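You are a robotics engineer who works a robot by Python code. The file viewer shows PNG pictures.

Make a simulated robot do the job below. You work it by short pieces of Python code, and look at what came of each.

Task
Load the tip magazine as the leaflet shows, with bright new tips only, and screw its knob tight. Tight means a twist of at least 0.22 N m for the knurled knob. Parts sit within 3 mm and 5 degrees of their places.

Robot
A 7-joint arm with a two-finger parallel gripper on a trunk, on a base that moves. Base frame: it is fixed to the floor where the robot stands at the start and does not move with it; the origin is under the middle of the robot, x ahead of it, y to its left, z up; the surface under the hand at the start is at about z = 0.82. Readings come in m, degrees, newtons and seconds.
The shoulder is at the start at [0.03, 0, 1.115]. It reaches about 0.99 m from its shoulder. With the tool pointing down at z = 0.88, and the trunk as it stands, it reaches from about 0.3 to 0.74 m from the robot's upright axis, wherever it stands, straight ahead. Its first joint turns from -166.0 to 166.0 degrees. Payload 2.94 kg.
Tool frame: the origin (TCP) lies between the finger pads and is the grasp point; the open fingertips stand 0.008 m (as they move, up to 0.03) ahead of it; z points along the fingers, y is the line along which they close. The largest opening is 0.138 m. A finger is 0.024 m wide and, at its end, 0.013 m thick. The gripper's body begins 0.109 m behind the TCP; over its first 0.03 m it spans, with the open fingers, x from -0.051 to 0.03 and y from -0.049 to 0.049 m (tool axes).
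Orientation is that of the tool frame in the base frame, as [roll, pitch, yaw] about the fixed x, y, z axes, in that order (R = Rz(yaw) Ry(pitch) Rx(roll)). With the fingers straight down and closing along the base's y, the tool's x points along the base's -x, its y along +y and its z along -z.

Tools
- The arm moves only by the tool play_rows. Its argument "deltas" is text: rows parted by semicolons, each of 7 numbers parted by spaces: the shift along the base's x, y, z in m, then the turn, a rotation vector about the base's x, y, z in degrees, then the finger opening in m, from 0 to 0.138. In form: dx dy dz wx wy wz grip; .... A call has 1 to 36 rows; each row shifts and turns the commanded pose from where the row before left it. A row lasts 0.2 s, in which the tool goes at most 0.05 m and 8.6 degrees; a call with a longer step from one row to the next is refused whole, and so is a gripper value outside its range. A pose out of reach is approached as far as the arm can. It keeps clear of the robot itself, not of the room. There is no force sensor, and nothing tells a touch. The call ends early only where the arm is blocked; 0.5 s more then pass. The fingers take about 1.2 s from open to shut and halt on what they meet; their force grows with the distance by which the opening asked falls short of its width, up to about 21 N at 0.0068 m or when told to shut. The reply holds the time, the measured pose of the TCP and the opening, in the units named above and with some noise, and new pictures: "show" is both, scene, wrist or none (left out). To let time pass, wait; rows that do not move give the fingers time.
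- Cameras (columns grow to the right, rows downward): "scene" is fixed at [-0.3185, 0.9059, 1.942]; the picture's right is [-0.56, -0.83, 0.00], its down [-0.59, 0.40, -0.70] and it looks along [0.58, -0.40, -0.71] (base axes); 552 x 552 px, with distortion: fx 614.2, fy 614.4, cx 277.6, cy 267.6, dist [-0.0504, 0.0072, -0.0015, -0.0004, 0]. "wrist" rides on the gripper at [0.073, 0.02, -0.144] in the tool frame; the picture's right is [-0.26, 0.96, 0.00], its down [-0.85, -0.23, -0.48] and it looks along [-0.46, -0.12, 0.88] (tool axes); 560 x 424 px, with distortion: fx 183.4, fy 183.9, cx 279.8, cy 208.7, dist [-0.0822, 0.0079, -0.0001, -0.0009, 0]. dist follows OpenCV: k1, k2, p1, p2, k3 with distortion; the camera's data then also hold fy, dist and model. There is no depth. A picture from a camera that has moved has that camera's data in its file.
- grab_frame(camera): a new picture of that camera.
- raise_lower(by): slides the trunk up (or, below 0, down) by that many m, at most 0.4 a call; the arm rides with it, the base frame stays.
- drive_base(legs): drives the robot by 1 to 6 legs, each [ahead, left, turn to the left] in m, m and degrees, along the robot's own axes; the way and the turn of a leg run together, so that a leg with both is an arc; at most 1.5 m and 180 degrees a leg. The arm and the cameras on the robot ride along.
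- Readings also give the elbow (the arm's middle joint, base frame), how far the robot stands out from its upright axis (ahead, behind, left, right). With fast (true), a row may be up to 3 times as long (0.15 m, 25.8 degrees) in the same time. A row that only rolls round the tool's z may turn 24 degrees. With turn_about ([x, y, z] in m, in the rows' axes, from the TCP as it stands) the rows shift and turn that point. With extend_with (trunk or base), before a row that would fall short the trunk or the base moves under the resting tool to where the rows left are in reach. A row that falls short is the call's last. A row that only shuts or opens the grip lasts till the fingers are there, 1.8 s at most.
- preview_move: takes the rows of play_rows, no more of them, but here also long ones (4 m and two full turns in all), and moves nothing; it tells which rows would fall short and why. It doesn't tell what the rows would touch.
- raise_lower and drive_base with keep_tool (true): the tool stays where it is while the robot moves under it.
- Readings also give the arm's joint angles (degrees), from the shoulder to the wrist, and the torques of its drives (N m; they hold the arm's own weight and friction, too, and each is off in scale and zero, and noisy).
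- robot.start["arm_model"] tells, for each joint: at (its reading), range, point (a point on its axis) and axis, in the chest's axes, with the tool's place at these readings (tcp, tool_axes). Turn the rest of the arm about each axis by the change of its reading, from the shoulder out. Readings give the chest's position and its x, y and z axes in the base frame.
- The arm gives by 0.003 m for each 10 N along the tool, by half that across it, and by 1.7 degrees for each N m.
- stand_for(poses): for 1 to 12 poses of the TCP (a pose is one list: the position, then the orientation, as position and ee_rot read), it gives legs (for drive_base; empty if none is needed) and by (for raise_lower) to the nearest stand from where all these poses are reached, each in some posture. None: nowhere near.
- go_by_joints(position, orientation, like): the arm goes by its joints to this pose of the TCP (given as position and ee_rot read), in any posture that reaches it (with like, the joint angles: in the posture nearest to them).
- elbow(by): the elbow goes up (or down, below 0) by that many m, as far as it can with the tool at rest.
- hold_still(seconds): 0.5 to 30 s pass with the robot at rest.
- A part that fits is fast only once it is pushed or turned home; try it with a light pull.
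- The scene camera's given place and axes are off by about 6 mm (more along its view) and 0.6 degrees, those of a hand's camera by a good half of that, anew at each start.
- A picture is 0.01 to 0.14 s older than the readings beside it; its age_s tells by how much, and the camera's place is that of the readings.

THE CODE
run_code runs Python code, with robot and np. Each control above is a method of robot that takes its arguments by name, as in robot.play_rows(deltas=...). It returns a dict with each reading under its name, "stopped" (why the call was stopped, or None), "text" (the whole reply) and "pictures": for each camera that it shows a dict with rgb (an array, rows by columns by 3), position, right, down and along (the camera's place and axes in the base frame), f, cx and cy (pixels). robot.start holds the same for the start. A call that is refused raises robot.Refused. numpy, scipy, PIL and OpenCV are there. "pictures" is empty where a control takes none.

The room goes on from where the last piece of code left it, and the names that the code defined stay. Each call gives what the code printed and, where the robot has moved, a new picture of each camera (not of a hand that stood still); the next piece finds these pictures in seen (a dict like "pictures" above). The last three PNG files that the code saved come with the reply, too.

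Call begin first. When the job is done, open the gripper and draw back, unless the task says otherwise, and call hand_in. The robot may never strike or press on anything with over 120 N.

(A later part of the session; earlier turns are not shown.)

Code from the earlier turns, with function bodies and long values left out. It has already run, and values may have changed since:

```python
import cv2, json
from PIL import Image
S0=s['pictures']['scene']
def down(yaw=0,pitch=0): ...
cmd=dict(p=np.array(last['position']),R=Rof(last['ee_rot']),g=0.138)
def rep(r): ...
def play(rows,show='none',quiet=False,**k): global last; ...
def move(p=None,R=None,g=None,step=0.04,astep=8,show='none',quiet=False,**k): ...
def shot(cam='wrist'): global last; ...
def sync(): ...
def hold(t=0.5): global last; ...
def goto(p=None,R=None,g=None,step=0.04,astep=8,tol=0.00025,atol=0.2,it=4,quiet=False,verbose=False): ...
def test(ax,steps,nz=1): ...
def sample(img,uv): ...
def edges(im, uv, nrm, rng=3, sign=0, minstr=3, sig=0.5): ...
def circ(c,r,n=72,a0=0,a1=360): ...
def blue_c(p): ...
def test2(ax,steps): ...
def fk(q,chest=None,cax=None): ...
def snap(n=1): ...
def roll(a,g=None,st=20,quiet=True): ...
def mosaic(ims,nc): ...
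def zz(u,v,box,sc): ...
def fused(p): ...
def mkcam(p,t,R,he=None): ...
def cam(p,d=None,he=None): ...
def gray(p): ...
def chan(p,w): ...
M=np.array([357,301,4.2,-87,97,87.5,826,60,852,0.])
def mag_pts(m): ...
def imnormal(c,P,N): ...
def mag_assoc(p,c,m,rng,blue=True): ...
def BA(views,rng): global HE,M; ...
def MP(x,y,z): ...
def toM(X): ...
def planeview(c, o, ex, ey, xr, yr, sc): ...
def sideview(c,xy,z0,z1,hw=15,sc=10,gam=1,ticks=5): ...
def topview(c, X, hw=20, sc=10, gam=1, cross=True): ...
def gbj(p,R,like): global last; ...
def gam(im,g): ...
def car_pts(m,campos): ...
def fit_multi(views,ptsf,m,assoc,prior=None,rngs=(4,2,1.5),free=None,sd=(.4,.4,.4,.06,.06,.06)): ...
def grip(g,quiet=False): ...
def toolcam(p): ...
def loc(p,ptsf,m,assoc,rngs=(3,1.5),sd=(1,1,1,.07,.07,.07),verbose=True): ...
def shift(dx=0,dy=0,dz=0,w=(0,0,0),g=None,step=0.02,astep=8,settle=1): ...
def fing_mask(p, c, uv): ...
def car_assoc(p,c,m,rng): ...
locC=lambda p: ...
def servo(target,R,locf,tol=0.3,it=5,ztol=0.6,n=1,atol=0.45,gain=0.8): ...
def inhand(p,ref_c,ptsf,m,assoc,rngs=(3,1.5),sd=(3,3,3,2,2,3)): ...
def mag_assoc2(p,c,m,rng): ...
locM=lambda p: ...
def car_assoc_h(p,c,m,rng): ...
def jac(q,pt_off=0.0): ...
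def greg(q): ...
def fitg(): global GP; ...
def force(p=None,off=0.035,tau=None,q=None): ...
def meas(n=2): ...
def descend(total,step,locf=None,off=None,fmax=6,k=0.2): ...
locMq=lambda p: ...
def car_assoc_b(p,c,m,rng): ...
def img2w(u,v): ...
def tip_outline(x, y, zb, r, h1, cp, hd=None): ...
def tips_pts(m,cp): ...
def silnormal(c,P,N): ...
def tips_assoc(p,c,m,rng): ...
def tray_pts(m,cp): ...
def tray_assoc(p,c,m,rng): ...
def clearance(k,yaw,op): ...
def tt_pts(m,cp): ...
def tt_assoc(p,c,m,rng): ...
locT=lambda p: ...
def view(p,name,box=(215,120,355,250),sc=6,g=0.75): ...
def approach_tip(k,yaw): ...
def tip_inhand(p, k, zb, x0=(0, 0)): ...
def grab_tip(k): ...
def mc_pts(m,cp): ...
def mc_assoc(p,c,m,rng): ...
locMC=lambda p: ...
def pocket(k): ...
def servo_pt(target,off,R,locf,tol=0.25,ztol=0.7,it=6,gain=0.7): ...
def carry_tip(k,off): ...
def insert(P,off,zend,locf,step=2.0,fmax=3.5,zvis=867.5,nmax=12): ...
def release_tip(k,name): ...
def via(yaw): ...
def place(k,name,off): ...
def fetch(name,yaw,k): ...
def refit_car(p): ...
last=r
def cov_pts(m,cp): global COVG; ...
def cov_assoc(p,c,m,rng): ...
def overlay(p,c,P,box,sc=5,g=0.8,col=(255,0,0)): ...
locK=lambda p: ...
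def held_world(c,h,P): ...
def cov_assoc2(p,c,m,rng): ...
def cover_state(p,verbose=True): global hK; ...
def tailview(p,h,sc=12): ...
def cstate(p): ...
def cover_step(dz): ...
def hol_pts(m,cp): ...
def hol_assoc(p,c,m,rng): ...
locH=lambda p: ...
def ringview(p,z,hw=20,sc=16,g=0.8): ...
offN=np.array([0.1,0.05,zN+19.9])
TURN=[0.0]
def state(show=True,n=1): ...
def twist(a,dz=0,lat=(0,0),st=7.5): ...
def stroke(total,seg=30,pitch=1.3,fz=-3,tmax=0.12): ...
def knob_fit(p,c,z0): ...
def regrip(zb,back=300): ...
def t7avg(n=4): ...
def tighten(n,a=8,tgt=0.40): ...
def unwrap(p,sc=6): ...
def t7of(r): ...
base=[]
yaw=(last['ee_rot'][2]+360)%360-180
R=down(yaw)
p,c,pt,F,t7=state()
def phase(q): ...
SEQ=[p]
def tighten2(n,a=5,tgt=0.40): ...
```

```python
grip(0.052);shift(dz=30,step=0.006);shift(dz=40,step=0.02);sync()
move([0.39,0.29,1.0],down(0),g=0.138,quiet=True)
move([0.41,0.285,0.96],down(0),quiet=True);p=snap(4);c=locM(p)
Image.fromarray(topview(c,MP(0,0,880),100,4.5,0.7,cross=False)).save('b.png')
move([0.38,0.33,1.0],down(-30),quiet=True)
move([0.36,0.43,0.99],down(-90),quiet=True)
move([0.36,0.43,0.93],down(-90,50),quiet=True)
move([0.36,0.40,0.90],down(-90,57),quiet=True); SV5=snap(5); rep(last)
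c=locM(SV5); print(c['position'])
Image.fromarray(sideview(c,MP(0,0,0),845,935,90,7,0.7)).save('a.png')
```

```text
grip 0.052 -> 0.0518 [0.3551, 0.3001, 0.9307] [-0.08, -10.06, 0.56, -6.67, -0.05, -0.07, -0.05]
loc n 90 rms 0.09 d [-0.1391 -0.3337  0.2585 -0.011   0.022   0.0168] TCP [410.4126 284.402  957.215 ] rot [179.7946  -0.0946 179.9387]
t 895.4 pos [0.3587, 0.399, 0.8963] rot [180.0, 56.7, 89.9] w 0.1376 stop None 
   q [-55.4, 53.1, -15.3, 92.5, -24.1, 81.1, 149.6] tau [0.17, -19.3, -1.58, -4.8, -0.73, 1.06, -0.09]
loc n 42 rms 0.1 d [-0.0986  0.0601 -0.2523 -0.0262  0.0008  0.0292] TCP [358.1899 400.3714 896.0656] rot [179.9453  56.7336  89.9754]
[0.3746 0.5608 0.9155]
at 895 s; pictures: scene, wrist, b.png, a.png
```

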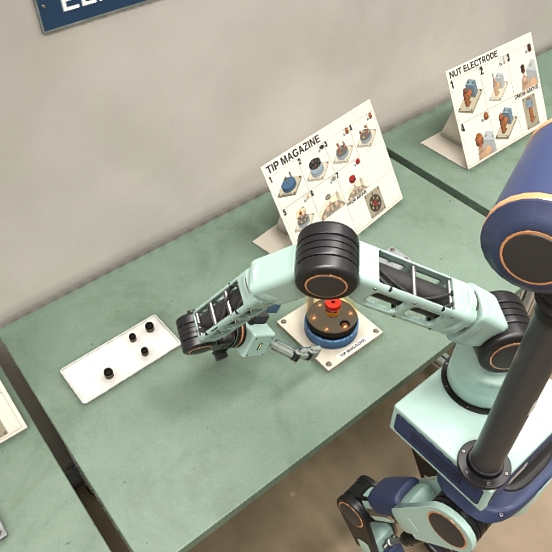

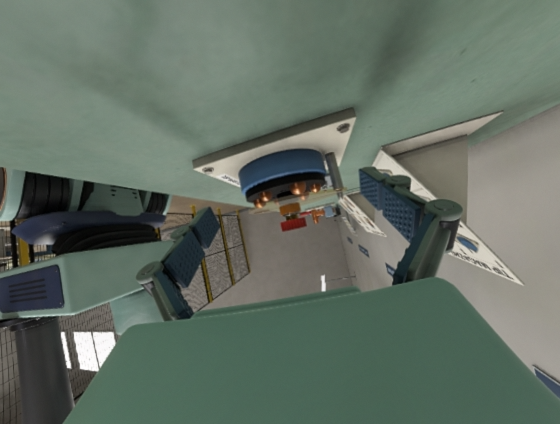

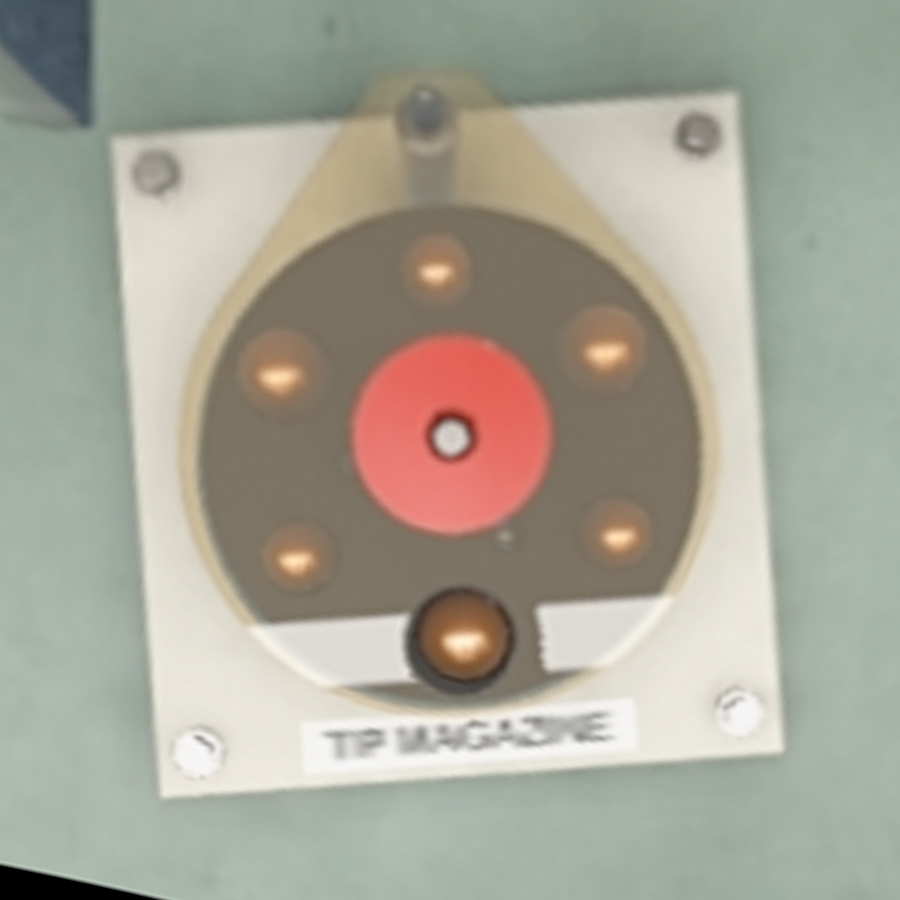

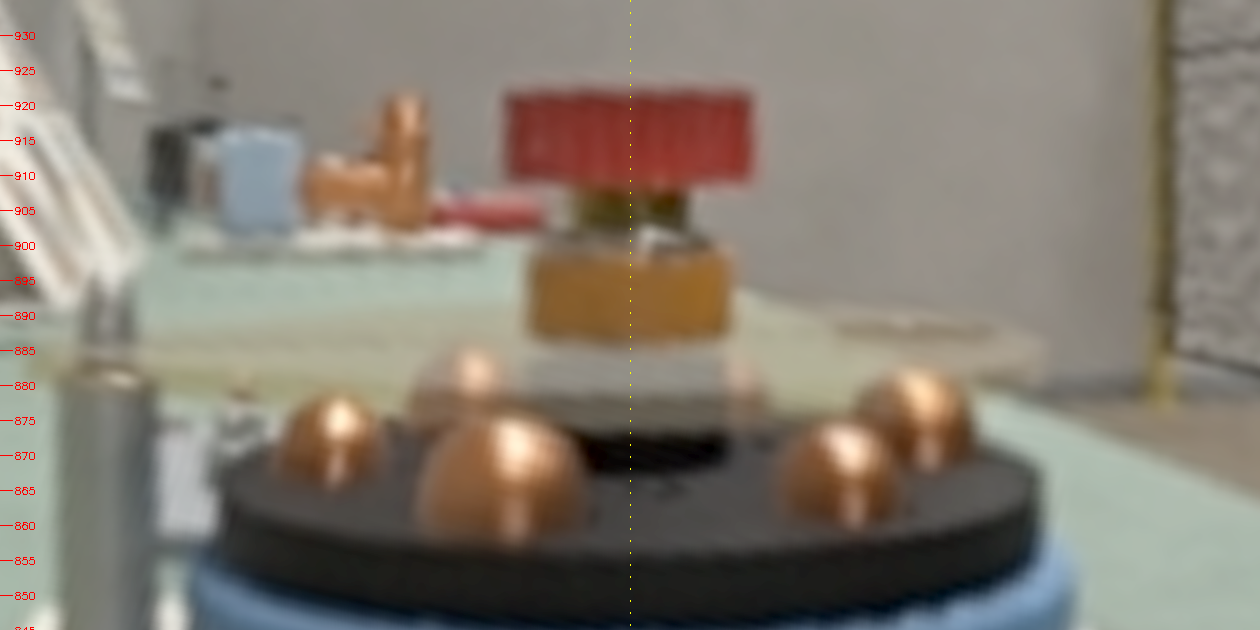

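```python
sync()
move([0.36,0.44,0.98],down(-90,50),quiet=True)
move([0.38,0.36,1.08],down(-30,0),quiet=True)
move([0.40,0.08,1.12],down(0,0),g=0.138)
hold(2);S9=shot('scene')
Image.fromarray(np.vstack([cv2.resize(q['rgb'][90:420,40:480],None,fx=2,fy=2,interpolation=cv2.INTER_CUBIC) for q in (S0,S9)])).save('a.png')
```

```text
t 901.1 pos [0.3997, 0.0805, 1.1218] rot [179.8, 0.2, 179.8] w 0.1376 stop None 
   q [-0.9, 7.2, -28.0, 101.7, 3.8, 71.9, -23.4] tau [-0.2, -9.94, 0.52, -8.9, -0.08, -0.06, -0.03]
at 903 s; pictures: scene, wrist, a.png
```

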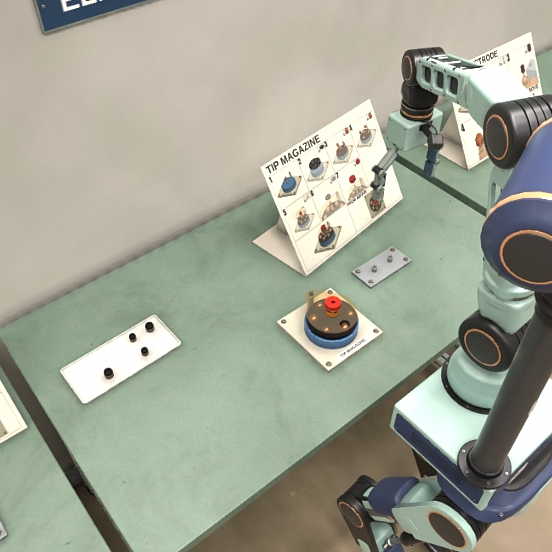

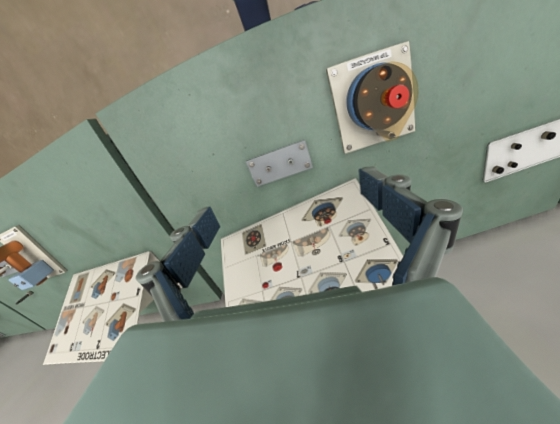

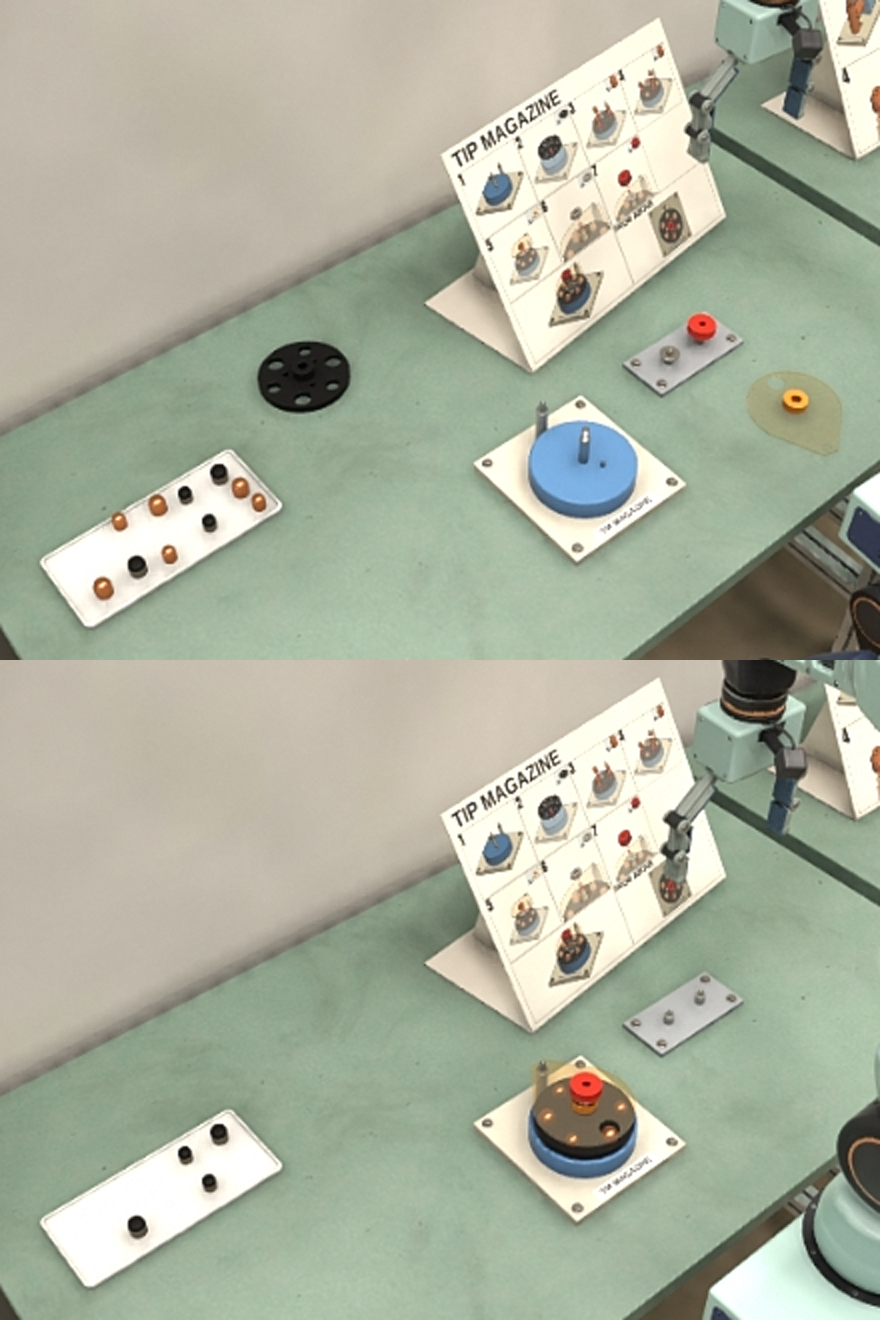

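Request:
hand_in()

```text
Handed in.
```

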